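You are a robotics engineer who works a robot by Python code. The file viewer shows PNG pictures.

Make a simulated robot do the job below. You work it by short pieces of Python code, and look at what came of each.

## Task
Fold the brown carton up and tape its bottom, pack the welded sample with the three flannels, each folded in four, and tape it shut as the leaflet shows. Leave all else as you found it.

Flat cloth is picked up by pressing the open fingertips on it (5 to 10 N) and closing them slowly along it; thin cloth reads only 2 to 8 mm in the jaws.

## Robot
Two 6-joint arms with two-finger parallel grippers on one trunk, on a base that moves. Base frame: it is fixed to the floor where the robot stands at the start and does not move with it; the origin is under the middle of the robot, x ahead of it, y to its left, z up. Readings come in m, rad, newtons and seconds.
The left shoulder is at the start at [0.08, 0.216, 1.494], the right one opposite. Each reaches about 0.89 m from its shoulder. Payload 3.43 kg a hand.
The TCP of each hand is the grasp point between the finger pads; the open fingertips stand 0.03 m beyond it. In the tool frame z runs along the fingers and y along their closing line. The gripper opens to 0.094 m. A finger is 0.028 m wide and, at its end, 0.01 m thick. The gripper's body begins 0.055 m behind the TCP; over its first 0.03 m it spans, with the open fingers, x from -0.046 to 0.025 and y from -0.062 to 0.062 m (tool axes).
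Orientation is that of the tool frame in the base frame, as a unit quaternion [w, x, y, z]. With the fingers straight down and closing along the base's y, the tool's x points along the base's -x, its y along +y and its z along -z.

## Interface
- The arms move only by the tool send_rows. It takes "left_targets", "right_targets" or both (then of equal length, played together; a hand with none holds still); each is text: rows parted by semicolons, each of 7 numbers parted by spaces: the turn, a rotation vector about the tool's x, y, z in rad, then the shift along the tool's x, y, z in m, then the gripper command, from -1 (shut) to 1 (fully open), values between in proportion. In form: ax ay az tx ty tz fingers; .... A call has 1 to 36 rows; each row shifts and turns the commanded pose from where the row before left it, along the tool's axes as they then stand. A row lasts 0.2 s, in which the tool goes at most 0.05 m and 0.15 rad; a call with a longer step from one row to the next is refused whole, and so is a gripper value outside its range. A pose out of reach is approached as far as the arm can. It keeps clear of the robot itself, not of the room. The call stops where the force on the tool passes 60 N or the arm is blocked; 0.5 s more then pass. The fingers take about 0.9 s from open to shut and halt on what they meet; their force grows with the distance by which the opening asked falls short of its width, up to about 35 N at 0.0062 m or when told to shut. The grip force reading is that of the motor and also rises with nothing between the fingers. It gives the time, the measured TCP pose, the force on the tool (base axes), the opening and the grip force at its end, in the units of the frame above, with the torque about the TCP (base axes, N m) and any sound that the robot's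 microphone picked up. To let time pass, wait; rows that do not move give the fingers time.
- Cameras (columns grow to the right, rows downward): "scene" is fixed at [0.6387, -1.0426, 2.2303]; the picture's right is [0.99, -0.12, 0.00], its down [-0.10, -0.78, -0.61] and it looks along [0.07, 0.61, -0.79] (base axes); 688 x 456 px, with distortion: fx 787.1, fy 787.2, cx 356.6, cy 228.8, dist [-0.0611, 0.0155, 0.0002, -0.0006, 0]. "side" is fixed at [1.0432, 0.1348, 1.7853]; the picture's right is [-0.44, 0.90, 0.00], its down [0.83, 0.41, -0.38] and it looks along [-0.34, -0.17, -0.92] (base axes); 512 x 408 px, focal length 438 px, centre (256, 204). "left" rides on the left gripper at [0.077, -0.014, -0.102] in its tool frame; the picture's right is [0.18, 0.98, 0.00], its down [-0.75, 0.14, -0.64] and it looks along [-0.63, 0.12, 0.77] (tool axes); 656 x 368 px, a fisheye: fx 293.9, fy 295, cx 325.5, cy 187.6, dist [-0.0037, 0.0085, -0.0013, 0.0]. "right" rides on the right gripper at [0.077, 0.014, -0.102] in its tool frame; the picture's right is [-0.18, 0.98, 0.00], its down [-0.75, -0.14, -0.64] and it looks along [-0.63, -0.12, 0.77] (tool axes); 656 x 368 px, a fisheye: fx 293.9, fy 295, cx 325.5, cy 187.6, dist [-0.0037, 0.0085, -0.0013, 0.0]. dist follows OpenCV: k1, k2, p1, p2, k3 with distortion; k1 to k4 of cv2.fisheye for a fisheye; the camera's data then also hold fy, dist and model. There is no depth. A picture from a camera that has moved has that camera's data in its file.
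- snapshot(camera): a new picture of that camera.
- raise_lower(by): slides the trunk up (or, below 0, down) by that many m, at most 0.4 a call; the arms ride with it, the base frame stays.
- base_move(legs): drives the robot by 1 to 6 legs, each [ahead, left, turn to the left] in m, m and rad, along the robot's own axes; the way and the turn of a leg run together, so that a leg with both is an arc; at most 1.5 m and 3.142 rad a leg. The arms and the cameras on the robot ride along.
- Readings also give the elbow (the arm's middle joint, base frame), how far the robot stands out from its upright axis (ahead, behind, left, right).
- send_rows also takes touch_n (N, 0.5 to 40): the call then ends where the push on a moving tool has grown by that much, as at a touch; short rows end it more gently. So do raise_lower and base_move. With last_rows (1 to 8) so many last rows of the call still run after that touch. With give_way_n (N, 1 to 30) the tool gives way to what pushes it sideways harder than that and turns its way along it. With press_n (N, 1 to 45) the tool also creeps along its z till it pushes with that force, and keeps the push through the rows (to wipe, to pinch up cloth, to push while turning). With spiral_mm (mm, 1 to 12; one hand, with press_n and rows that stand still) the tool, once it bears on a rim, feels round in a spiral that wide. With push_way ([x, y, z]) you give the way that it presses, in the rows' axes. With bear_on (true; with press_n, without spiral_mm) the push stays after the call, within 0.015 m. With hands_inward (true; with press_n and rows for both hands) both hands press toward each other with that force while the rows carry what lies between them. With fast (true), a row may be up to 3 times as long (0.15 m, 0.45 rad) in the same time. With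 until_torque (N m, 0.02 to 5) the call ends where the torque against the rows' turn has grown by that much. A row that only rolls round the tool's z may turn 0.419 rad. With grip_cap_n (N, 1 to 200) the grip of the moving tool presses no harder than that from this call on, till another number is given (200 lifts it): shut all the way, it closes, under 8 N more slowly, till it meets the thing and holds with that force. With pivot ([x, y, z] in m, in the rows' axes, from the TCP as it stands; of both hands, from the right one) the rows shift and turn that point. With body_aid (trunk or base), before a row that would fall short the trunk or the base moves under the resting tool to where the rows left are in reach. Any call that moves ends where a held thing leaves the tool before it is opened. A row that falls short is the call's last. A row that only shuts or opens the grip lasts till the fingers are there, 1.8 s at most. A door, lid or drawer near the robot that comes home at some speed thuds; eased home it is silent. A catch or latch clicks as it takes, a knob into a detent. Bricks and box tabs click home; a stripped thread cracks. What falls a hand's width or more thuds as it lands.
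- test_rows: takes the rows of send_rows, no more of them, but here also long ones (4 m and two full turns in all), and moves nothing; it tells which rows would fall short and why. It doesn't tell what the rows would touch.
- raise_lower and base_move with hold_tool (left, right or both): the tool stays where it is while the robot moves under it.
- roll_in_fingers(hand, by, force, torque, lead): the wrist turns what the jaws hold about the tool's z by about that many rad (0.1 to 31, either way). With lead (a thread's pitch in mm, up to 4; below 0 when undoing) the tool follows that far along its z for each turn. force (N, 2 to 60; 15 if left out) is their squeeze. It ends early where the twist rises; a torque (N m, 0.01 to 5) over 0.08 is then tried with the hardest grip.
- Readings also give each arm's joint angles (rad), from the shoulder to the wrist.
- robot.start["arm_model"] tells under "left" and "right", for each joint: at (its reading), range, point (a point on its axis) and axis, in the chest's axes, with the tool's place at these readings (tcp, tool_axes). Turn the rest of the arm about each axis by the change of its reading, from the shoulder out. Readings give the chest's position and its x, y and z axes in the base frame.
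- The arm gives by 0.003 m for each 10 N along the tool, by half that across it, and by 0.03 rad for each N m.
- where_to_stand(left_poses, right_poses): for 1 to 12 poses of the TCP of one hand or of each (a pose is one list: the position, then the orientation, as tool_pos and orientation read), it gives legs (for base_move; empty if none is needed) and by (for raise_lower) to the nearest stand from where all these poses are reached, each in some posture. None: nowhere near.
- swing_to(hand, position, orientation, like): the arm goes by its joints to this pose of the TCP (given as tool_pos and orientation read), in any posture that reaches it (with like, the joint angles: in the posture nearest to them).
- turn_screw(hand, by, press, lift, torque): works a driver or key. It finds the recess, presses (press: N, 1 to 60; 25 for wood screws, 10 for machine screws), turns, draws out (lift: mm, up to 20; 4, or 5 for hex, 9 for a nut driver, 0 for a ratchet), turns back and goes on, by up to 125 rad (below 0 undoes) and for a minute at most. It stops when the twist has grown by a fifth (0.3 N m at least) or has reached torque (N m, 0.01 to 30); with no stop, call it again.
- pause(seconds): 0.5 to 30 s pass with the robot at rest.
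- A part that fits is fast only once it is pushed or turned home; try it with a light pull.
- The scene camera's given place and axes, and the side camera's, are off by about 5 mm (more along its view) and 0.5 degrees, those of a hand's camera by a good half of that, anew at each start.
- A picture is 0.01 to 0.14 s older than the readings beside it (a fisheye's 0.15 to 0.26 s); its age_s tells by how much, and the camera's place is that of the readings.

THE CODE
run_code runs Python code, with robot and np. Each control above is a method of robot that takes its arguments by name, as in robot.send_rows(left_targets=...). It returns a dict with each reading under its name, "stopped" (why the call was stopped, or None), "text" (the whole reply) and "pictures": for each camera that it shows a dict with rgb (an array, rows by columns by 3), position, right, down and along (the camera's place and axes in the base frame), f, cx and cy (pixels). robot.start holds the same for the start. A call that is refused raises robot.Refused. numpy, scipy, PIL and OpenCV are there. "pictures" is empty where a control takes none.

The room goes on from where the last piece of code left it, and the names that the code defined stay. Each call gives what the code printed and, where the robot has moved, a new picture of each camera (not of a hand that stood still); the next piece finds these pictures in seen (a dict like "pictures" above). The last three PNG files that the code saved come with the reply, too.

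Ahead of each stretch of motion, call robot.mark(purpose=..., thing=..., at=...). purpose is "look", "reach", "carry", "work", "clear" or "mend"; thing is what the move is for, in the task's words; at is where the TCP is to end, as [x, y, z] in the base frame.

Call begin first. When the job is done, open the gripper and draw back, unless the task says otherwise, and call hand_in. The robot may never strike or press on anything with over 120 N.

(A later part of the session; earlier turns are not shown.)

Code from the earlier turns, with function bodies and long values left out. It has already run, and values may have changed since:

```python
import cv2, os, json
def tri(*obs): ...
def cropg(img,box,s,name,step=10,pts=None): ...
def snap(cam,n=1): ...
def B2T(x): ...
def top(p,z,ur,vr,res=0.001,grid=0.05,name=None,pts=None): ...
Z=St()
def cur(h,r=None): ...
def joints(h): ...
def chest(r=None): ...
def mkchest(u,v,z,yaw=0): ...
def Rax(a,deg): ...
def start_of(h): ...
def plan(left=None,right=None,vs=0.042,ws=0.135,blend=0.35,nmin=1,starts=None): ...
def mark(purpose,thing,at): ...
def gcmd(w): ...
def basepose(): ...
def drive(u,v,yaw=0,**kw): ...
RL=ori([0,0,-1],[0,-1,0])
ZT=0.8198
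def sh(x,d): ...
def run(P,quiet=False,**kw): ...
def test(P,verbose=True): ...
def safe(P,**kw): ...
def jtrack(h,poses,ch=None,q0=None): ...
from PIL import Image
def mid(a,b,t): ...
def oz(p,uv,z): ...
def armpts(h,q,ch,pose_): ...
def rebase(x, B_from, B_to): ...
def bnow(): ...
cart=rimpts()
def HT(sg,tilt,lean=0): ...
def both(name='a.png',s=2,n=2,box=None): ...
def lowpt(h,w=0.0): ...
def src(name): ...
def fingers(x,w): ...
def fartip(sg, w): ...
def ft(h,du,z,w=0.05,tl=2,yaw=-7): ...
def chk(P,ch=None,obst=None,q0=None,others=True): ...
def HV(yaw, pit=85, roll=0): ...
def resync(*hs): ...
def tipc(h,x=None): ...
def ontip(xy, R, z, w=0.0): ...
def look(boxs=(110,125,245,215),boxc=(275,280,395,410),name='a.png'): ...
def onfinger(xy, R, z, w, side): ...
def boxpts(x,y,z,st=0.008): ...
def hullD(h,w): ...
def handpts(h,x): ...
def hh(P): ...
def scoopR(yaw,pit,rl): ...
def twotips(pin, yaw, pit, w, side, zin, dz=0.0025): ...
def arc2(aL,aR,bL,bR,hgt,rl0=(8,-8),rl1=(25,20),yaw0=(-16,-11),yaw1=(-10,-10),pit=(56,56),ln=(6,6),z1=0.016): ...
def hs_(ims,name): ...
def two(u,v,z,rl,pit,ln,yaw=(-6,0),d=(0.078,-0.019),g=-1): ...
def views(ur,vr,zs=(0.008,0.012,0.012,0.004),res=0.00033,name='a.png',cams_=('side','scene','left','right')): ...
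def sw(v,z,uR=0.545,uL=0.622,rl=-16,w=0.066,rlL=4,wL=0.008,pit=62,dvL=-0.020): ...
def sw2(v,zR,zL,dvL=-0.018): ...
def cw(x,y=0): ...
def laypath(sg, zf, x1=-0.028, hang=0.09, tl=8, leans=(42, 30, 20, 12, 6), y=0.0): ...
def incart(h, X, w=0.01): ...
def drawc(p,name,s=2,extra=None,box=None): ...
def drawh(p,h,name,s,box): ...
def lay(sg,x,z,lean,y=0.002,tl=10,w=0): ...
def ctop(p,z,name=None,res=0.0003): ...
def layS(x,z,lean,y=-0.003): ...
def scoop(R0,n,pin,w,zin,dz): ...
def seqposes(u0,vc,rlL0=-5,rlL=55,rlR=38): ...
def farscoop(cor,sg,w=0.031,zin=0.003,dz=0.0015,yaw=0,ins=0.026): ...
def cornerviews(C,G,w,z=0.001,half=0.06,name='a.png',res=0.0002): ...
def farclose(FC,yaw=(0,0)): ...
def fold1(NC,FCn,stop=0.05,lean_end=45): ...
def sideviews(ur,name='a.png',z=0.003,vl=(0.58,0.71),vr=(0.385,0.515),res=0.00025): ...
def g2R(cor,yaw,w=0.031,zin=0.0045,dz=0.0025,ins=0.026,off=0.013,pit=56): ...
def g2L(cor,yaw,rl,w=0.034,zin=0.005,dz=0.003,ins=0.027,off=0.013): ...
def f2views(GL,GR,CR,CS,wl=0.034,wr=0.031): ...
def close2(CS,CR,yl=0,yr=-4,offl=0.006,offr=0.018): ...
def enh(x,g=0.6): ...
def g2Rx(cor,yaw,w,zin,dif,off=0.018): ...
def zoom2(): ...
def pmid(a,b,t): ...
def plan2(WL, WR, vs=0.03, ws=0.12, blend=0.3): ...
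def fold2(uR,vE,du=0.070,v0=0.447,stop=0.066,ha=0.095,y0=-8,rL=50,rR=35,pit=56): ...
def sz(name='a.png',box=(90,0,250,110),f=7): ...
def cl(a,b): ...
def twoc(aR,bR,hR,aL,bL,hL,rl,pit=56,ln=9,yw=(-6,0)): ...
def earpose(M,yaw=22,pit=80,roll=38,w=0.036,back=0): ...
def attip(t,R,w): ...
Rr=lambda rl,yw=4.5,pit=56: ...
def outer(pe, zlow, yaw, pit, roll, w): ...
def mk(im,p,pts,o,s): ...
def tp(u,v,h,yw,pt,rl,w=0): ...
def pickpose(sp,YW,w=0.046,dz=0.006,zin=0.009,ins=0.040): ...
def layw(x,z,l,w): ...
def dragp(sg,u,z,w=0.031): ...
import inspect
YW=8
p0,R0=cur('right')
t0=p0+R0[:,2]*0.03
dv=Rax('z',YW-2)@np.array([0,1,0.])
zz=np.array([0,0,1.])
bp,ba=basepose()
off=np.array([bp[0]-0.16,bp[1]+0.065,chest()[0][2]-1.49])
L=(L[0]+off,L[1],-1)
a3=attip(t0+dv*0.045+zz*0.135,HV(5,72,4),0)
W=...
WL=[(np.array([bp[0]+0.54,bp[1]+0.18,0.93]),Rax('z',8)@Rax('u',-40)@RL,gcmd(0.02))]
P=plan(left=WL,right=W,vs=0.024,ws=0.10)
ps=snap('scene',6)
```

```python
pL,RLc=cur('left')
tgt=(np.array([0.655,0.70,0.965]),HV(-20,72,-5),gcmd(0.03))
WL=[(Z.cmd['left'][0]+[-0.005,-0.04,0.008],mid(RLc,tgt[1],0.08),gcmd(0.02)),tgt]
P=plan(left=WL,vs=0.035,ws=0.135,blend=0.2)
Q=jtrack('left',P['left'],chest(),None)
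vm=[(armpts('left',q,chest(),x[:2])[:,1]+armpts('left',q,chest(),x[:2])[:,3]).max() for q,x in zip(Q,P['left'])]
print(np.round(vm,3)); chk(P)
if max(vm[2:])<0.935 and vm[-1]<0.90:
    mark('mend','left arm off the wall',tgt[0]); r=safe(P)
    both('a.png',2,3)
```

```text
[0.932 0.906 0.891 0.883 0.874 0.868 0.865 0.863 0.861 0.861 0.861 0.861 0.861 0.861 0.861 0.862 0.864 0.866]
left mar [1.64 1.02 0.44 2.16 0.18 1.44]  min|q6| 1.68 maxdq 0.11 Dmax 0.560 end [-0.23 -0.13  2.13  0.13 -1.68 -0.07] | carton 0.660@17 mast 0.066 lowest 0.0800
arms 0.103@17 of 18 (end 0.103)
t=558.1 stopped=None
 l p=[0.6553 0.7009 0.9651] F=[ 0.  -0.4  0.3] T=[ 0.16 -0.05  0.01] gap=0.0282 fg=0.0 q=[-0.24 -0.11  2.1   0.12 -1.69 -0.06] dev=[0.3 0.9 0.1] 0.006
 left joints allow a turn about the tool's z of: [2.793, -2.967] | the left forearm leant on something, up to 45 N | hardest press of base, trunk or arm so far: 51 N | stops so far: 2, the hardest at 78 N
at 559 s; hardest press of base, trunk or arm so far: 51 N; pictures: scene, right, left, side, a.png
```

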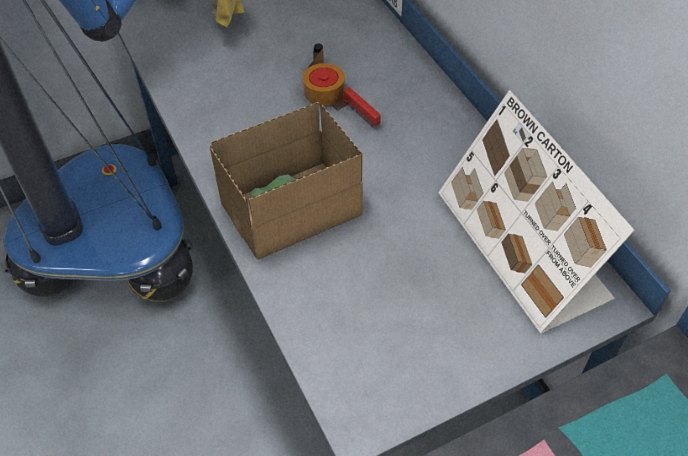

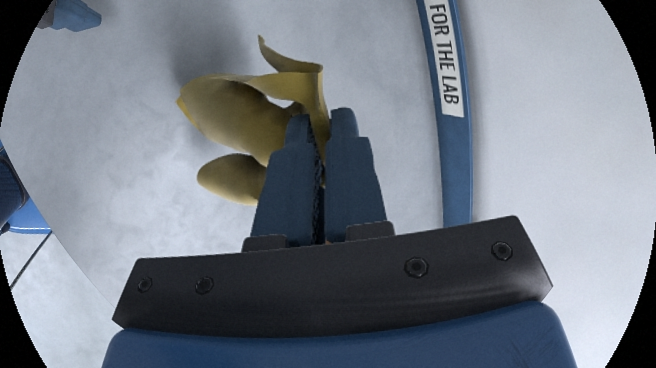

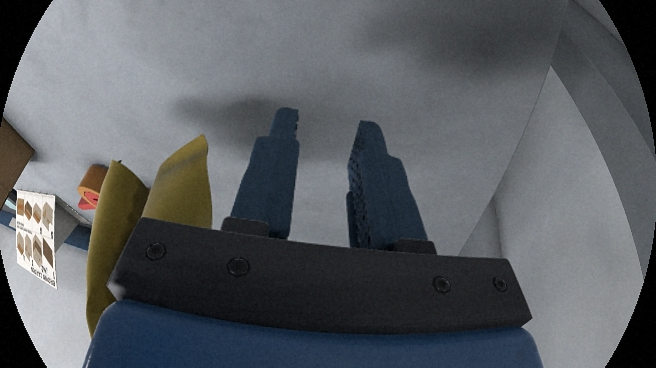

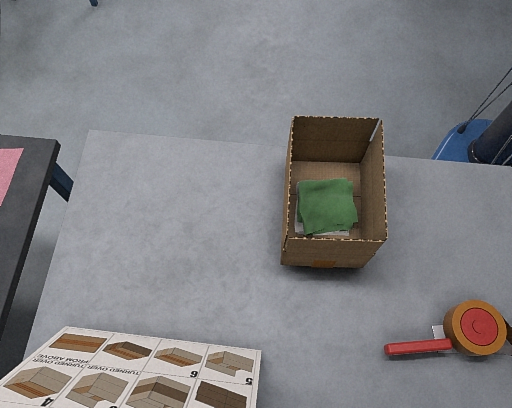

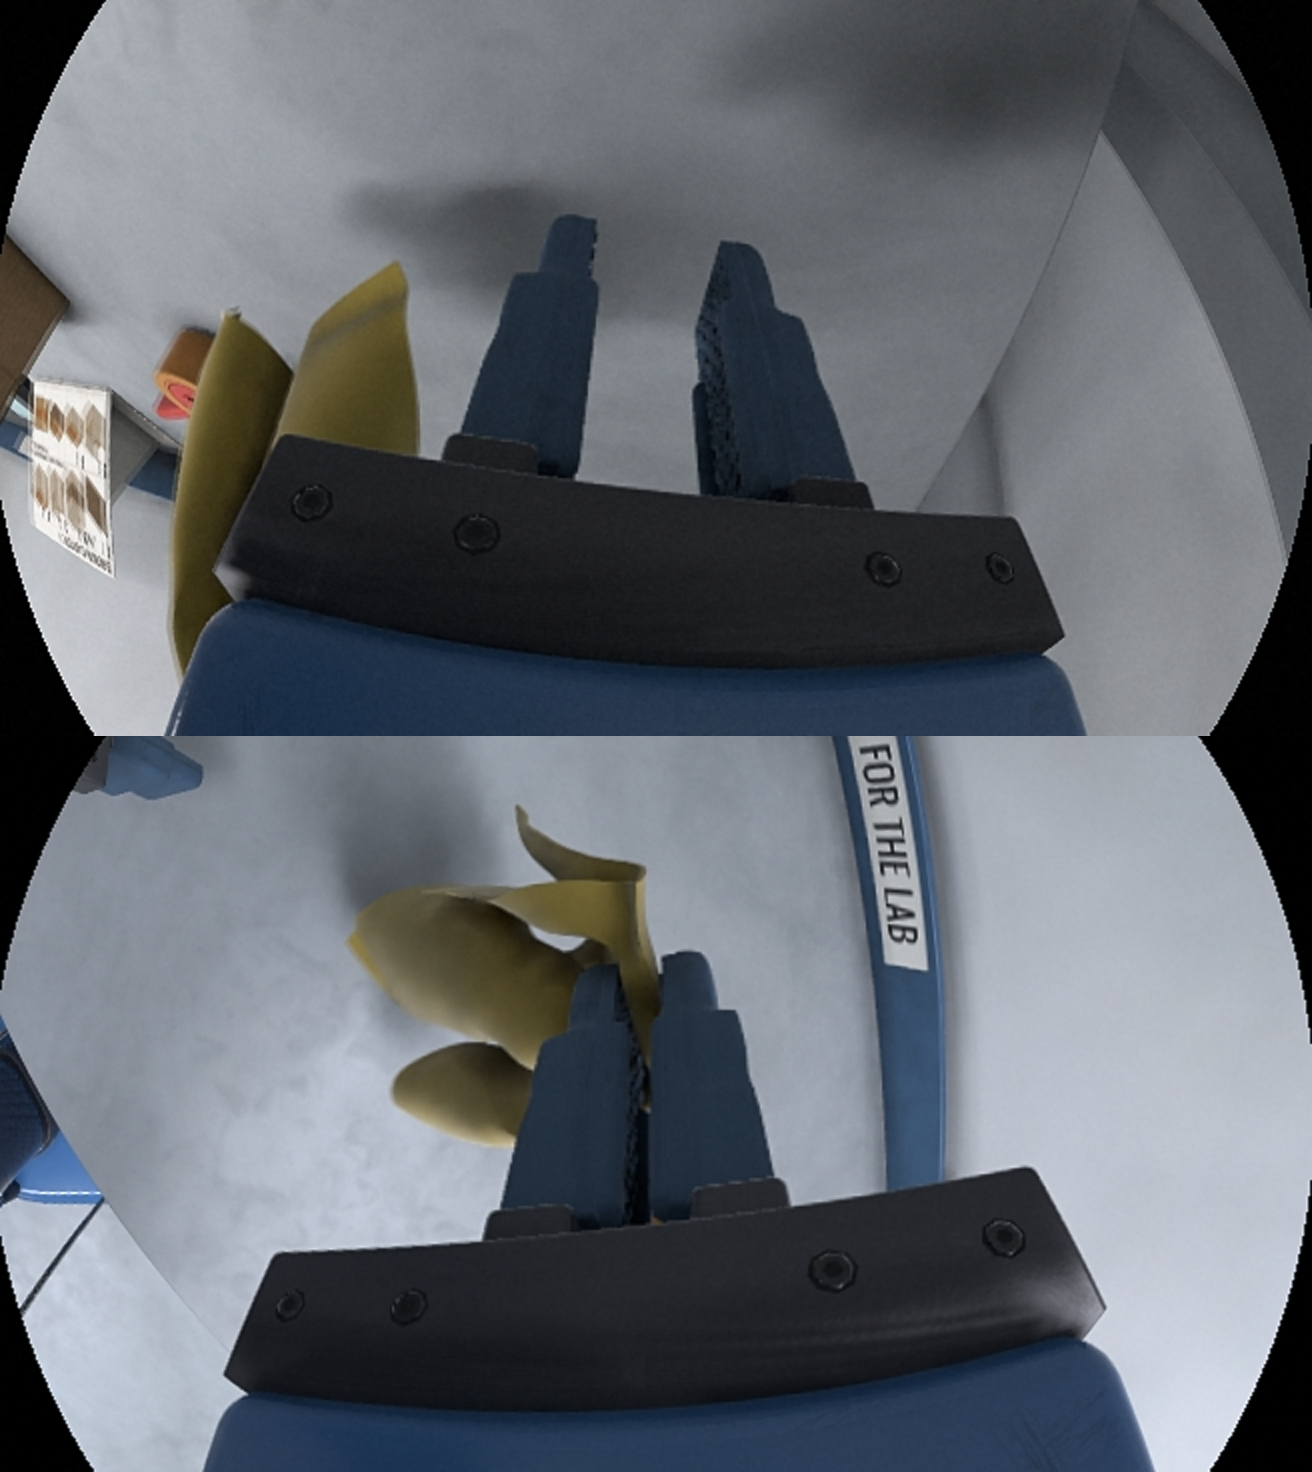

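```python
ps=snap('scene',8); pr=snap('right',4); pl=snap('left',4)
cropg(ps,(195,0,265,45),14,5,'a.png') if False else None
def zc(p,box,f,g=10):
    im=cv2.resize(enh(p['rgb'][box[1]:box[3],box[0]:box[2]],0.75),None,fx=f,fy=f,interpolation=cv2.INTER_CUBIC).copy()
    for x in range(int(np.ceil(box[0]/g))*g,box[2],g):
        X=int((x-box[0]+0.5)*f); cv2.putText(im,str(x),(X-12,11),0,0.38,(0,255,255),1)
        for y in range(int(np.ceil(box[1]/g))*g,box[3],g): cv2.circle(im,(X,int((y-box[1]+0.5)*f)),1,(0,255,255),-1)
    for y in range(int(np.ceil(box[1]/g))*g,box[3],g): cv2.putText(im,str(y),(1,int((y-box[1]+0.5)*f)+4),0,0.38,(0,255,255),1)
    return im
Image.fromarray(zc(ps,(195,0,265,45),14,5)).save('a.png')
Image.fromarray(zc(pr,(160,20,360,220),5)).save('b.png')
Image.fromarray(zc(pl,(70,120,240,350),4)).save('c.png')
print(tipc('right'))
```

```text
[0.7557 0.5416 1.1017]
at 560 s; hardest press of base, trunk or arm so far: 51 N; pictures: a.png, b.png, c.png
```

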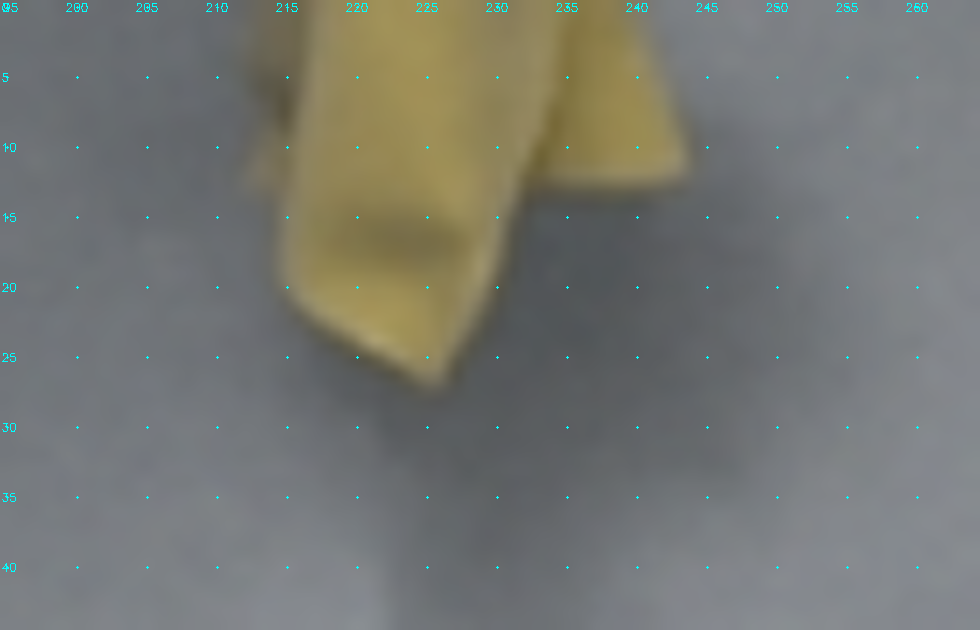

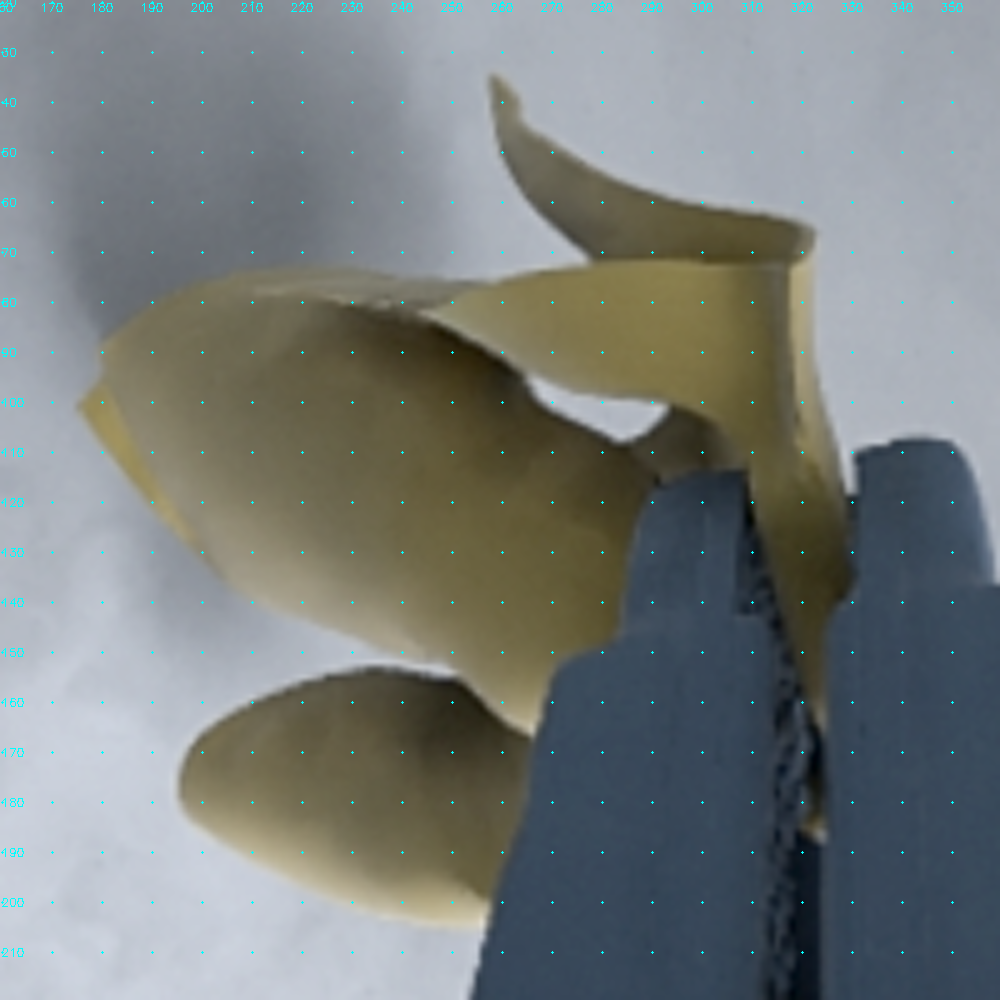

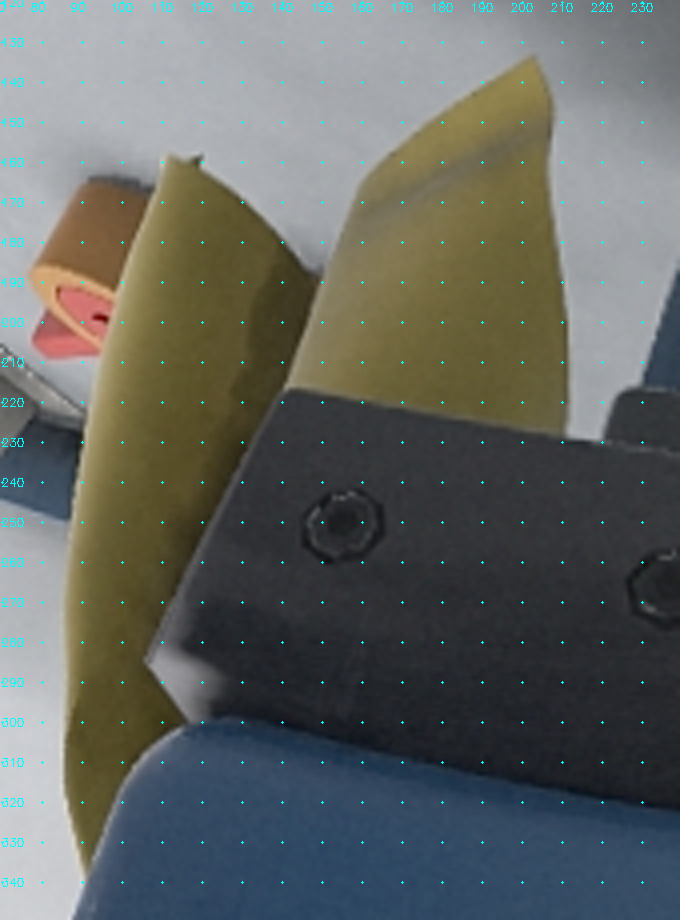

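```python
S_={'s1':(225.7,27.2),'s2':(243.7,12.3),'s3':(212.3,13),'s4':(215,21)}
L_={'l1':(202.5,133.5),'l2':(112,158.5),'l3':(119.5,158),'l4':(160,165)}
R_={'r1':(258.5,34.5),'r2':(175.5,100.5),'r3':(245,82),'r4':(196,177),'r5':(321,66)}
def mt(A,pa,B,pb):
    for a in A:
        for b in B:
            X,e=tri((pa,A[a]),(pb,B[b]))
            if e[0]<0.008: print(a,b,B2T(X).round(3),e,'from tip %.3f'%np.linalg.norm(B2T(X)-tipc('right')))
mt(S_,ps,L_,pl); mt(S_,ps,R_,pr); mt(L_,pl,R_,pr)
print(B2T(pl['position']),B2T(pr['position']))
```

```text
s1 l1 [0.735 0.538 0.85 ] [0.0038, 0.0038] from tip 0.253
s1 l2 [0.709 0.459 0.909] [0.0017, 0.0017] from tip 0.215
s1 l3 [0.712 0.465 0.904] [0.0003, 0.0003] from tip 0.216
s3 l1 [0.71  0.57  0.882] [0.0003, 0.0003] from tip 0.227
s3 l2 [0.688 0.501 0.93 ] [0.0048, 0.0048] from tip 0.189
s3 l3 [0.691 0.507 0.927] [0.0037, 0.0037] from tip 0.190
s3 l4 [0.705 0.536 0.912] [0.006, 0.006] from tip 0.196
s4 l1 [0.715 0.557 0.867] [0.0061, 0.0061] from tip 0.238
s4 l2 [0.692 0.485 0.92 ] [0.0011, 0.0011] from tip 0.201
s4 l3 [0.694 0.491 0.916] [0.0023, 0.0023] from tip 0.202
s2 r3 [0.797 0.556 0.863] [0.001, 0.001] from tip 0.243
s3 r2 [0.71  0.571 0.881] [0.0004, 0.0004] from tip 0.228
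s3 r4 [0.693 0.498 0.936] [0.0016, 0.0016] from tip 0.183
s4 r2 [0.712 0.569 0.854] [0.0013, 0.0013] from tip 0.253
s4 r4 [0.694 0.491 0.914] [0.0008, 0.0008] from tip 0.204
l1 r2 [0.709 0.571 0.882] [0.0007, 0.0007] from tip 0.226
l2 r4 [0.692 0.492 0.923] [0.0028, 0.0028] from tip 0.197
l3 r4 [0.695 0.493 0.918] [0.0006, 0.0006] from tip 0.199
[0.5598 0.728  1.0354] [0.6926 0.5911 1.2214]
at 560 s; hardest press of base, trunk or arm so far: 51 N; pictures: none, as the robot has not moved
```

```python
sd=snap('side',4)
hs_([top(sd,ZT+0.03,(0.70,1.05),(0.0,0.45),0.001,0.05),top(ps,ZT+0.03,(0.70,1.05),(0.0,0.45),0.001,0.05)],'a.png')
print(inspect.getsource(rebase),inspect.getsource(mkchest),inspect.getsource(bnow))
NB=(0.172,0.466); dd=np.array([NB[0]-basepose()[0][0],NB[1]-basepose()[0][1],0])
stR=sh(start_of('right'),dd); stL=sh(start_of('left'),dd)
def rt(u,v,z,l): return attip([u,v,z],HT(-1,10,l),0)
WR=[rt(0.640,0.392,1.075,32),rt(0.630,0.385,1.045,29),rt(0.685,0.385,0.975,21),rt(0.745,0.385,0.905,11),rt(0.805,0.385,0.845,0)]
P=plan(None,WR,vs=0.026,starts={'right':stR}); P['left']=[stL]*len(P['right'])
chk(P,mkchest(NB[0],NB[1],1.428,0),cart); print(hh(P))
```

```text
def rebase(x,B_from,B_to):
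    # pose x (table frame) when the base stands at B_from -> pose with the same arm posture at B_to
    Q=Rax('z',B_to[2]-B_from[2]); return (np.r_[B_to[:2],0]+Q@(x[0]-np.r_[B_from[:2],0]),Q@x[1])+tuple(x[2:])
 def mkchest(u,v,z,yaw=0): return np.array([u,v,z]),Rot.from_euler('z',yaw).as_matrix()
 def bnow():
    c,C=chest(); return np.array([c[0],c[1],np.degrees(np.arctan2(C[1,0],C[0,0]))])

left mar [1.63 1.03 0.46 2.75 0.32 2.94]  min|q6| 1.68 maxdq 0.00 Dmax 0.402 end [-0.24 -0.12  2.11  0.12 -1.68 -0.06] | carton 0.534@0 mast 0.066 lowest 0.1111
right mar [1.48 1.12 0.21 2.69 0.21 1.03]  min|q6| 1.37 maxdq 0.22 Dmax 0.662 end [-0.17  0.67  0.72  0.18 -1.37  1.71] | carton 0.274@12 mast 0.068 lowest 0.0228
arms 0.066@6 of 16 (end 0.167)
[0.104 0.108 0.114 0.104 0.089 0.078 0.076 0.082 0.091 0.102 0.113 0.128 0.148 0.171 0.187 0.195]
at 560 s; hardest press of base, trunk or arm so far: 51 N; pictures: a.png
```

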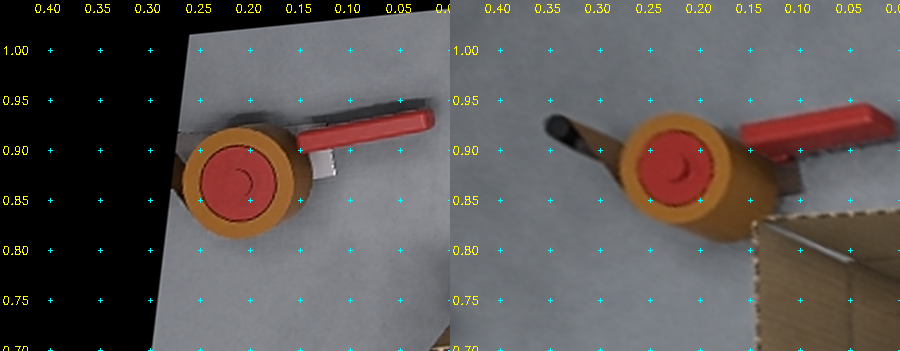

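```python
mark('mend','yellow flannel',np.array([0.80,0.385,0.875]))
r=drive(NB[0],NB[1],0.0)
WR=[rt(0.640,0.392,1.075,32),rt(0.630,0.385,1.045,29),rt(0.685,0.385,0.975,22),rt(0.745,0.385,0.905,14),rt(0.800,0.385,0.845,6)]
P=plan(None,WR,vs=0.022)
r=safe(P)
IM={c:snap(c,5) for c in('left','right','scene')}
ur=(0.54,0.88); vr=(0.22,0.56)
hs_([top(IM['left'],ZT+0.004,ur,vr,0.0006,0.02),top(IM['scene'],ZT+0.004,ur,vr,0.0006,0.02)],'a.png')
both('b.png',2,3)
```

```text
t=561.8 stopped=None
 l p=[0.5972 0.5792 0.9643] F=[-1.2  0.2 -1.1] T=[-0.13 -0.4   0.12] gap=0.0282 fg=0.0 q=[-0.25 -0.11  2.1   0.11 -1.69 -0.05]
 r p=[0.6799 0.4158 1.1252] F=[-0.1 -0.7  0.8] T=[0.22 0.01 0.1 ] gap=0.0083 fg=33.3 q=[-0.39  0.16  2.26 -0.08 -1.77  1.95]
 hardest press of base, trunk or arm so far: 51 N | stops so far: 2, the hardest at 78 N
base (array([0.1742, 0.4723]), np.float64(0.000511929627082075)) [0.1724 0.475  1.4276]
t=566.8 stopped=None
 r p=[0.7958 0.3788 0.8744] F=[-1.7  0.5 -0.4] T=[-0.06 -0.15  0.06] gap=0.0083 fg=33.6 q=[-0.16  0.53  0.97  0.16 -1.37  1.73] dev=[-1.1 -1.   0. ] 0.006
 right joints allow a turn about the tool's z of: [1.222, -4.712] | hardest press of base, trunk or arm so far: 51 N | stops so far: 2, the hardest at 78 N
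at 567 s; hardest press of base, trunk or arm so far: 51 N; pictures: scene, right, left, side, a.png, b.png
```

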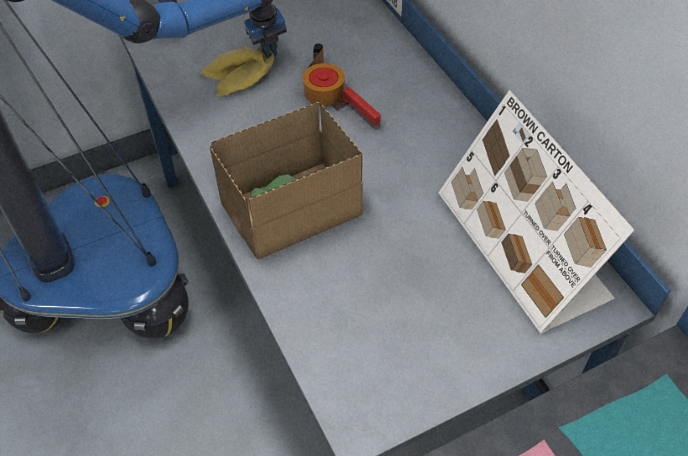

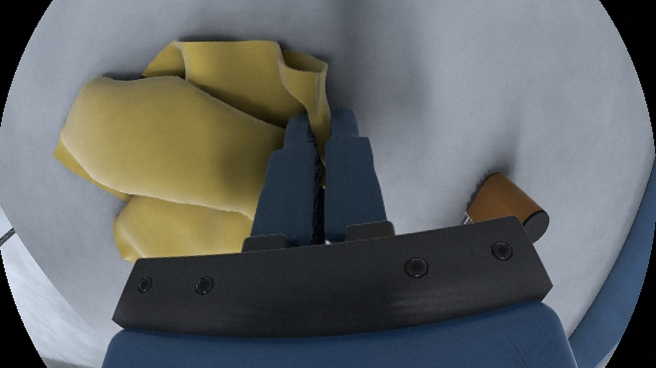

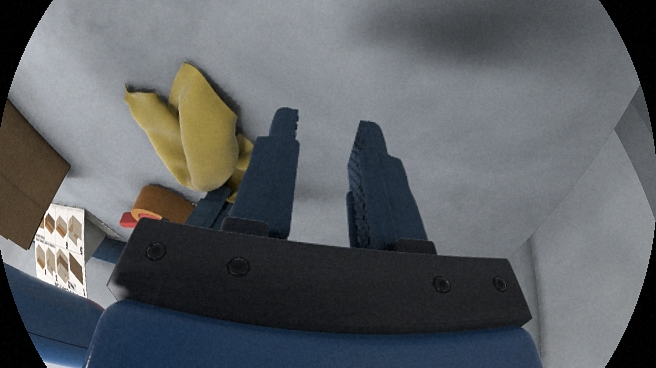

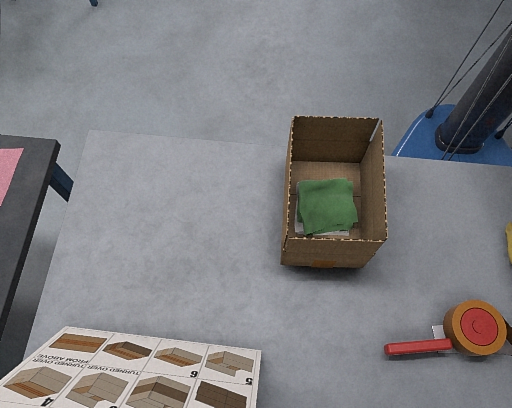

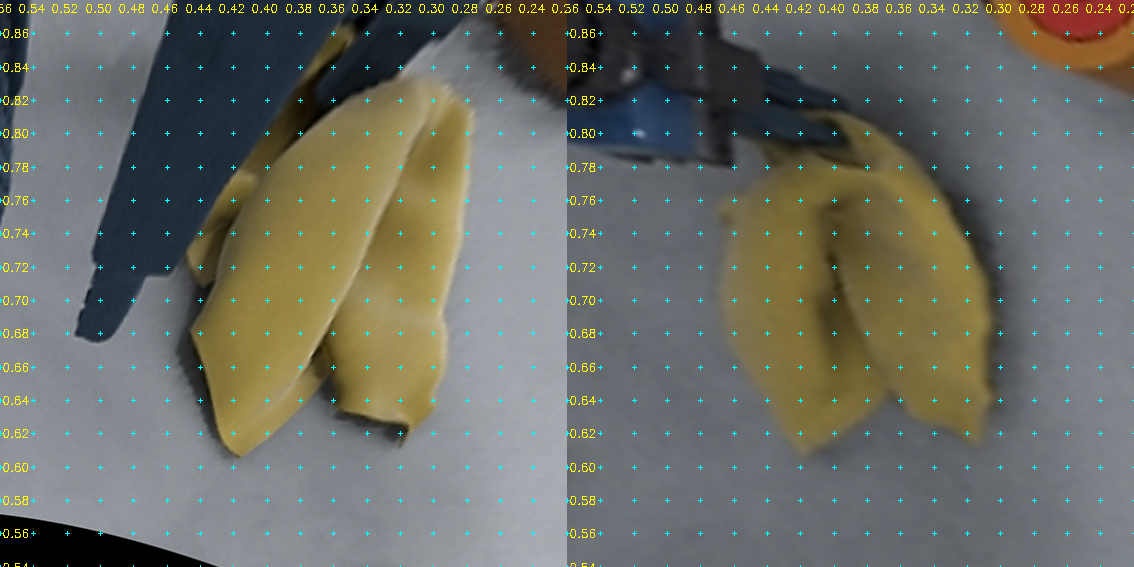

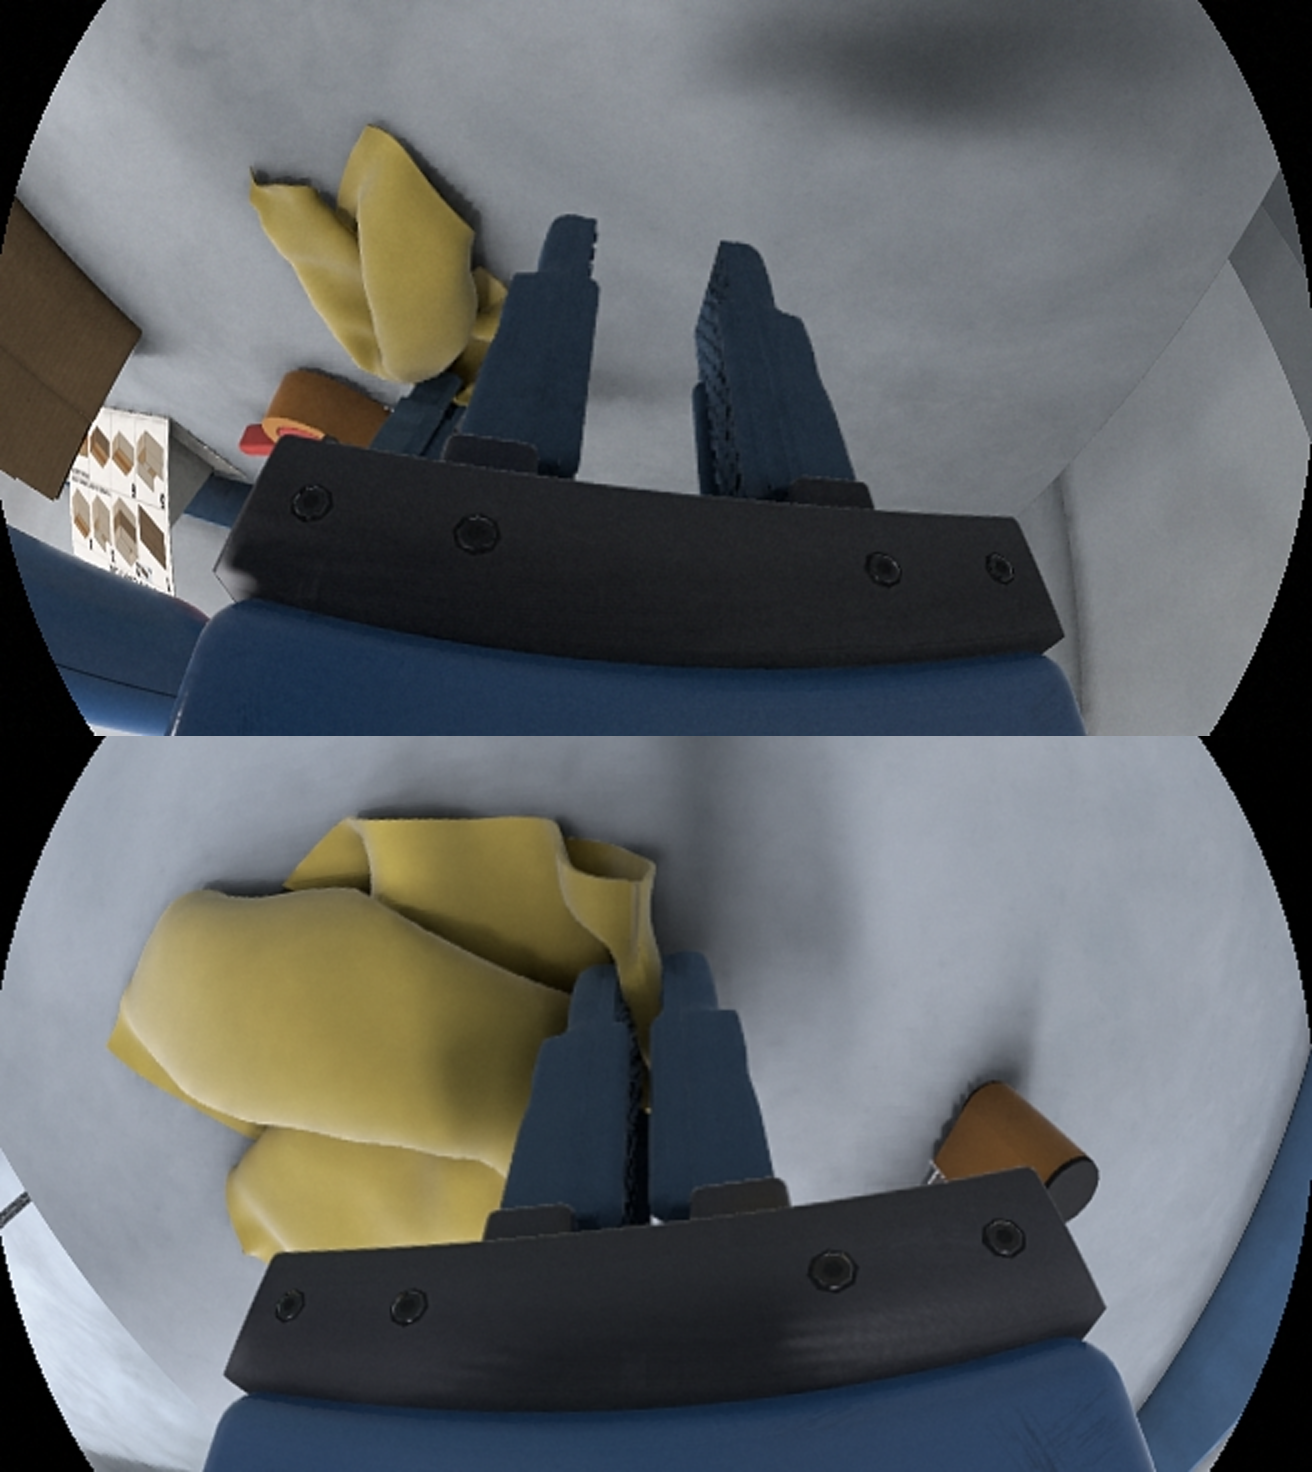

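```python
Image.fromarray(zc(IM['left'],(110,50,250,150),8)).save('a.png')
Image.fromarray(zc(IM['scene'],(190,40,290,105),11,5)).save('b.png')
Image.fromarray(zc(IM['right'],(40,60,200,270),5)).save('c.png')
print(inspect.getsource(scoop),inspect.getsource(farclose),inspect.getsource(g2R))
```

```text
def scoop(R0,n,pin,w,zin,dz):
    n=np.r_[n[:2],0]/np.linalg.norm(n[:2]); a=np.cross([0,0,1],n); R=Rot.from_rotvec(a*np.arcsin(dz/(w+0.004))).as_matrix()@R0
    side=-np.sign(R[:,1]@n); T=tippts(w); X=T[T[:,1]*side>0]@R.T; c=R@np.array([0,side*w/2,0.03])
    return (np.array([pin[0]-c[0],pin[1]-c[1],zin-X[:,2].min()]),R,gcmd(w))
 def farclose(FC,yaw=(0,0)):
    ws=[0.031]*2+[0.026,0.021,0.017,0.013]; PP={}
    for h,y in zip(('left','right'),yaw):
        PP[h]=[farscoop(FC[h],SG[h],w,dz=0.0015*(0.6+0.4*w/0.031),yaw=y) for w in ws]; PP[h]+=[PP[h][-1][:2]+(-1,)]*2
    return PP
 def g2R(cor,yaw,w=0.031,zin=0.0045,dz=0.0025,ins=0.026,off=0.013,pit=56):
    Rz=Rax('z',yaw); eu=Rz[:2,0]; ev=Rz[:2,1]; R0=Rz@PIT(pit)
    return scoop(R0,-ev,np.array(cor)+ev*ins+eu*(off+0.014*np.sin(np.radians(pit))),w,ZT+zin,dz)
at 567 s; hardest press of base, trunk or arm so far: 51 N; pictures: a.png, b.png, c.png
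```

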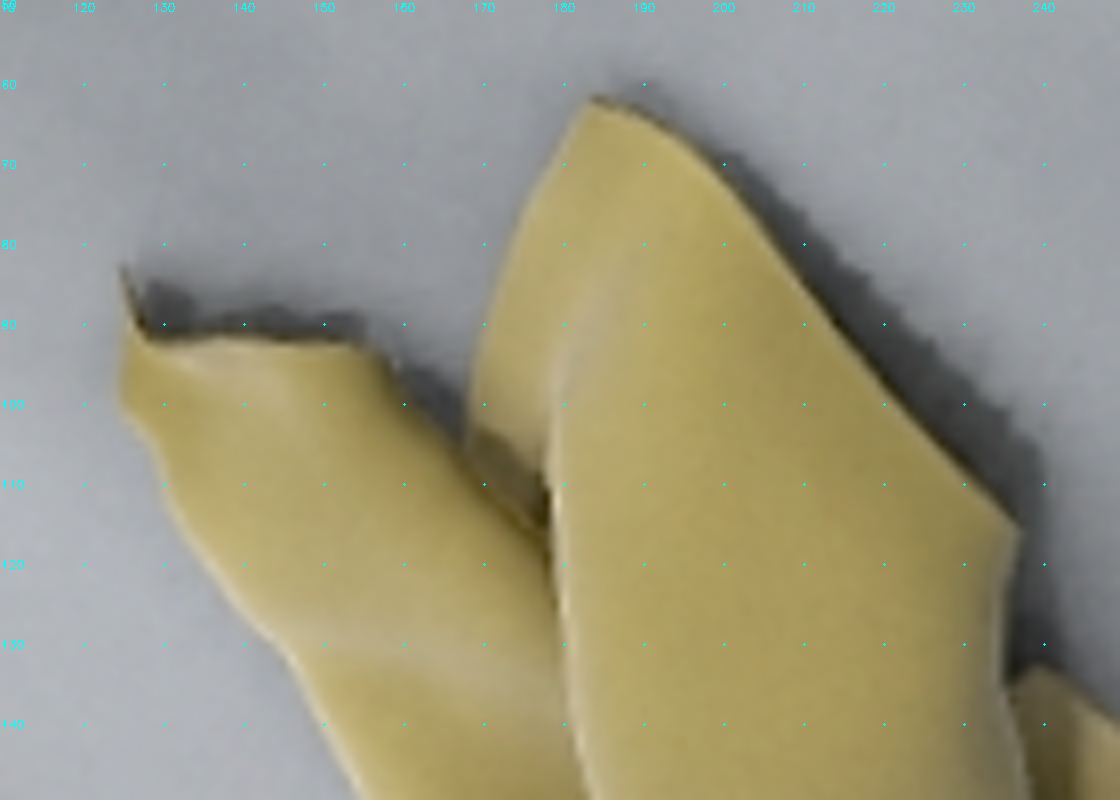

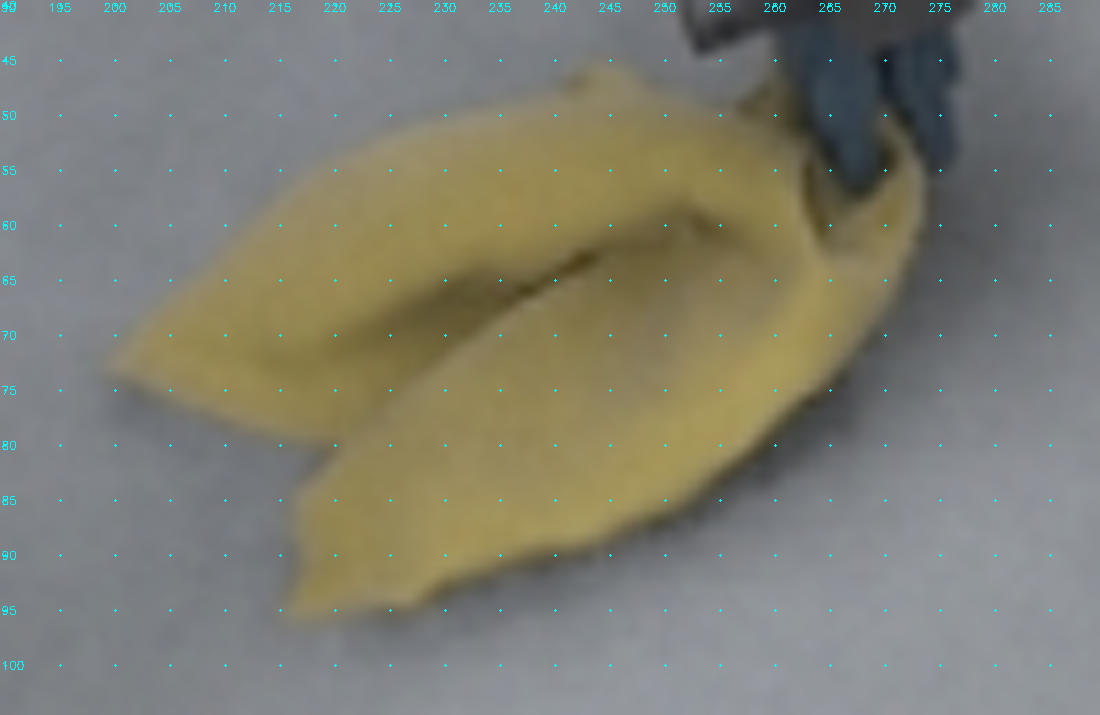

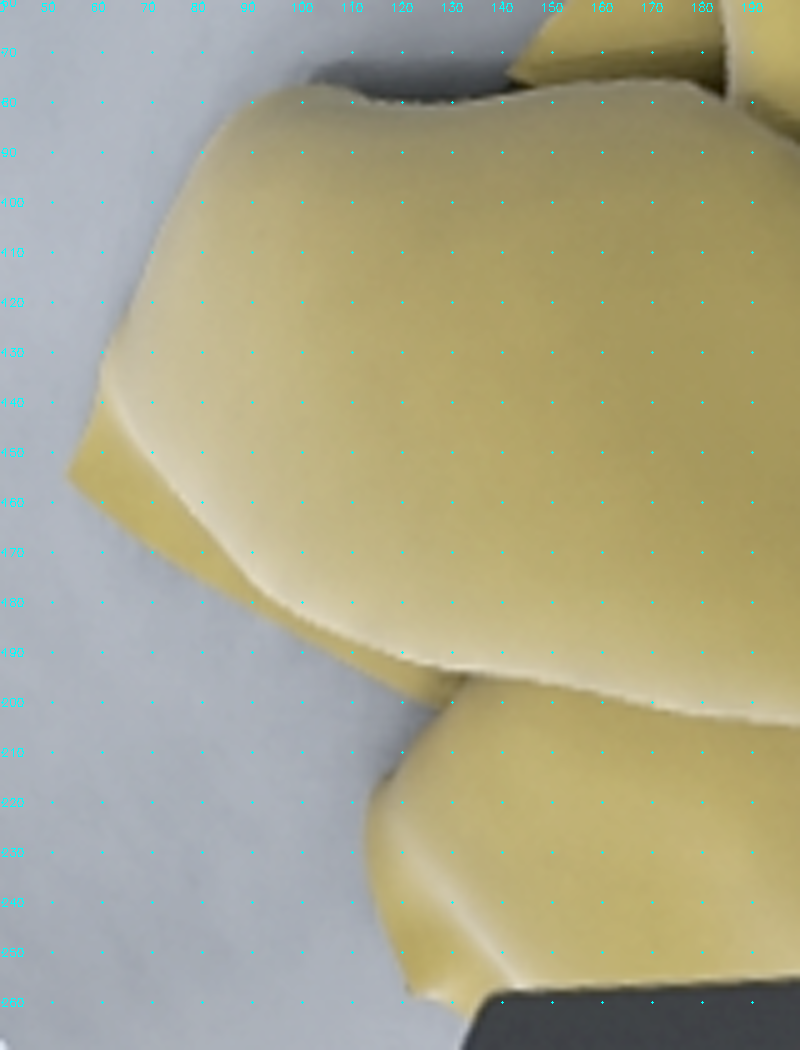

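```python
def nearscoop(cor,sg,yaw,w=0.031,zin=0.003,dz=0.0015,ins=0.025,off=0.022,tl=10):
    m=(Rax('z',yaw)@np.array([1,0,0]))[:2]; t=np.array([-m[1],m[0]])
    return scoop(Rax('z',yaw)@HT(sg,tl,0),-m,np.array(cor)+m*ins-t*sg*off,w,ZT+zin,dz)
XA,e=tri((IM['left'],(183.5,62)),(IM['right'],(53.5,154.5)),(IM['scene'],(199.5,73.5))); print(B2T(XA).round(4),e)
print(oz(IM['left'],(183.5,62),ZT+0.002),oz(IM['left'],(168,103),ZT+0.002),oz(IM['right'],(53.5,154.5),ZT+0.002),oz(IM['right'],(127,200),ZT+0.002))
CA=np.array([0.607,0.415]); GA=nearscoop(CA,1,45)
c0=start_of('right')
W0=[(c0[0],c0[1],gcmd(0.03))]*2+[(c0[0]+[0,0,0.004],c0[1],gcmd(0.03))]
HB=ontip((0.63,0.235),HT(-1,22,0),ZT+0.085,0.031)
WR=[(c0[0]+[0,-0.004,0.05],c0[1],gcmd(0.031)),(np.array([0.72,0.29,0.945]),mid(c0[1],HB[1],0.5),gcmd(0.031)),HB]
Pr=W0+plan(None,WR,vs=0.03,starts={'right':W0[-1]})['right']
cL=start_of('left')
WL=[(np.array([0.605,0.50,0.94]),mid(cL[1],GA[1],0.6),gcmd(0.031)),sh(GA,(0,0.01,0.05)),sh(GA,(0,0,0.025))]
Pl=plan(WL,None,vs=0.03,nmin=len(Pr))['left']
n=max(len(Pl),len(Pr)); P={'left':Pl+[Pl[-1]]*(n-len(Pl)),'right':Pr+[Pr[-1]]*(n-len(Pr))}
chk(P); print(hh(P)); test(P); chk({'left':[GA],'right':[HB]})
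```

```text
[0.6058 0.4173 0.8244] [0.0004, 0.0016, 0.0016]
[0.6069 0.4146 0.8218] [0.6535 0.3638 0.8218] [0.601  0.4183 0.8218] [0.6534 0.3662 0.8218]
left mar [1.22 1.04 0.47 2.75 0.32 0.  ]  min|q6| 1.51 maxdq 0.15 Dmax 0.553 end [-0.65  0.21  1.48 -0.02 -1.51  3.  ] | carton 0.363@22 mast 0.063 lowest 0.0266
right mar [1.59 1.27 0.82 2.47 0.06 1.26]  min|q6| 1.36 maxdq 0.13 Dmax 0.638 end [ 0.28  0.12  1.74  0.4  -1.94  1.42] | carton 0.151@13 mast 0.087 lowest 0.0211
arms 0.076@19 of 23 (end 0.081)
[0.181 0.175 0.166 0.158 0.152 0.145 0.144 0.152 0.156 0.154 0.157 0.142 0.132 0.124 0.115 0.109 0.1   0.093 0.089 0.087 0.087 0.086 0.087]
TEST: every row is in reach
left mar [1.22 1.36 1.17 2.84 0.58 0.  ]  min|q6| 1.43 maxdq 0.00 Dmax 0.569 end [-0.65  0.21  1.4  -0.02 -1.43  3.  ] | carton 0.363@0 mast 0.063 lowest 0.0016
right mar [1.59 1.27 0.82 2.47 0.06 1.58]  min|q6| 1.94 maxdq 0.00 Dmax 0.496 end [ 0.28  0.12  1.74  0.4  -1.94  1.42] | carton 0.151@0 mast 0.087 lowest 0.0850
arms 0.096@0 of 1 (end 0.096)
at 567 s; hardest press of base, trunk or arm so far: 51 N; pictures: scene, side
```

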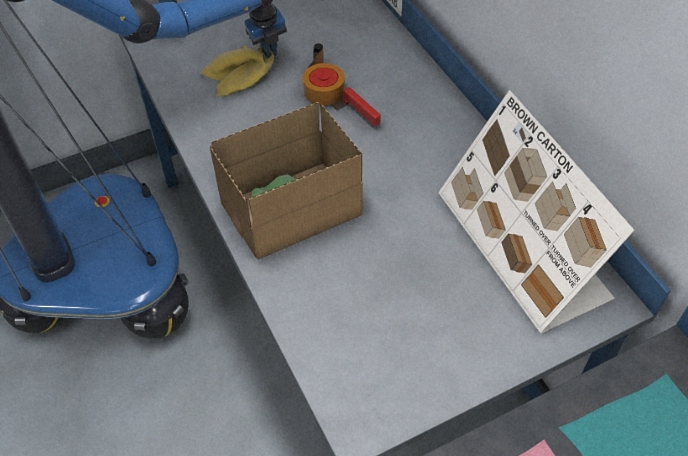

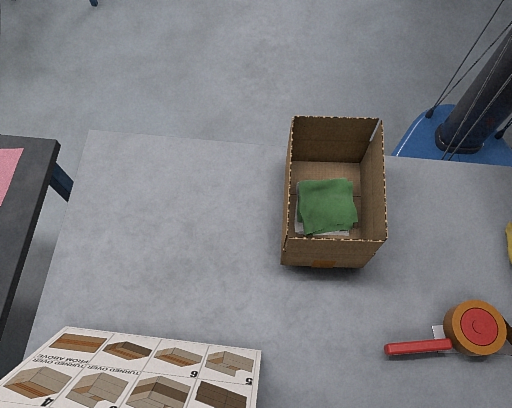

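```python
CA=np.array([0.6055,0.416]); YA=36
def gA(w=0.031,dz=0.0015): return nearscoop(CA,1,YA,w,dz=dz,ins=0.0275,off=0.019)
GA=gA()
HB=ontip((0.63,0.25),HT(-1,16,4),ZT+0.075,0.031)
WR=[(c0[0]+[0,-0.004,0.05],c0[1],gcmd(0.031)),(np.array([0.72,0.29,0.945]),mid(c0[1],HB[1],0.5),gcmd(0.031)),HB]
Pr=W0+plan(None,WR,vs=0.03,starts={'right':W0[-1]})['right']
WL=[(np.array([0.605,0.50,0.94]),mid(cL[1],GA[1],0.6),gcmd(0.031)),sh(GA,(0,0.01,0.05)),sh(GA,(0,0,0.025))]
Pl=plan(WL,None,vs=0.03,nmin=len(Pr))['left']
n=max(len(Pl),len(Pr)); P={'left':Pl+[Pl[-1]]*(n-len(Pl)),'right':Pr+[Pr[-1]]*(n-len(Pr))}
chk(P); print(hh(P).min())
mark('mend','yellow flannel',GA[0])
r=safe(P)
IM={c:snap(c,5) for c in('left','right','scene')}
ur=(0.57,0.70); vr=(0.28,0.47)
pts=[X for f in fingers(GA,0.031) for X in f[[0,3]]]
hs_([top(IM['left'],ZT+0.003,ur,vr,0.00028,0.01,pts=pts),top(IM['right'],ZT+0.003,ur,vr,0.00028,0.01,pts=pts)],'a.png')
both('b.png',2,3)
```

```text
left mar [1.23 1.04 0.47 2.76 0.32 0.17]  min|q6| 1.51 maxdq 0.15 Dmax 0.550 end [-0.63  0.2   1.49  0.01 -1.51  2.83] | carton 0.360@21 mast 0.064 lowest 0.0266
right mar [1.67 1.2  0.75 2.56 0.17 1.26]  min|q6| 1.36 maxdq 0.13 Dmax 0.638 end [ 0.19  0.05  1.82  0.3  -1.84  1.47] | carton 0.176@13 mast 0.087 lowest 0.0211
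arms 0.041@18 of 22 (end 0.046)
0.049
t=571.6 stopped=None
 l p=[0.6221 0.4112 0.8787] F=[-1.2  0.5  0.3] T=[-0.   -0.21  0.07] gap=0.0310 fg=0.1 q=[-0.64  0.2   1.49  0.01 -1.52  2.83] dev=[-0.2  0.  -0.3] 0.004
 r p=[0.6271 0.2405 0.928 ] F=[-0.2  1.7  1.1] T=[-0.23  0.03  0.17] gap=0.0302 fg=0.2 q=[ 0.2   0.05  1.82  0.3  -1.84  1.47] dev=[-0.8 -1.3 -0.5] 0.002
 left joints allow a turn about the tool's z of: [5.76, -0.175] | right joints allow a turn about the tool's z of: [1.396, -4.363] | hardest press of base, trunk or arm so far: 51 N | stops so far: 2, the hardest at 78 N
at 572 s; hardest press of base, trunk or arm so far: 51 N; pictures: scene, right, left, side, a.png, b.png
```

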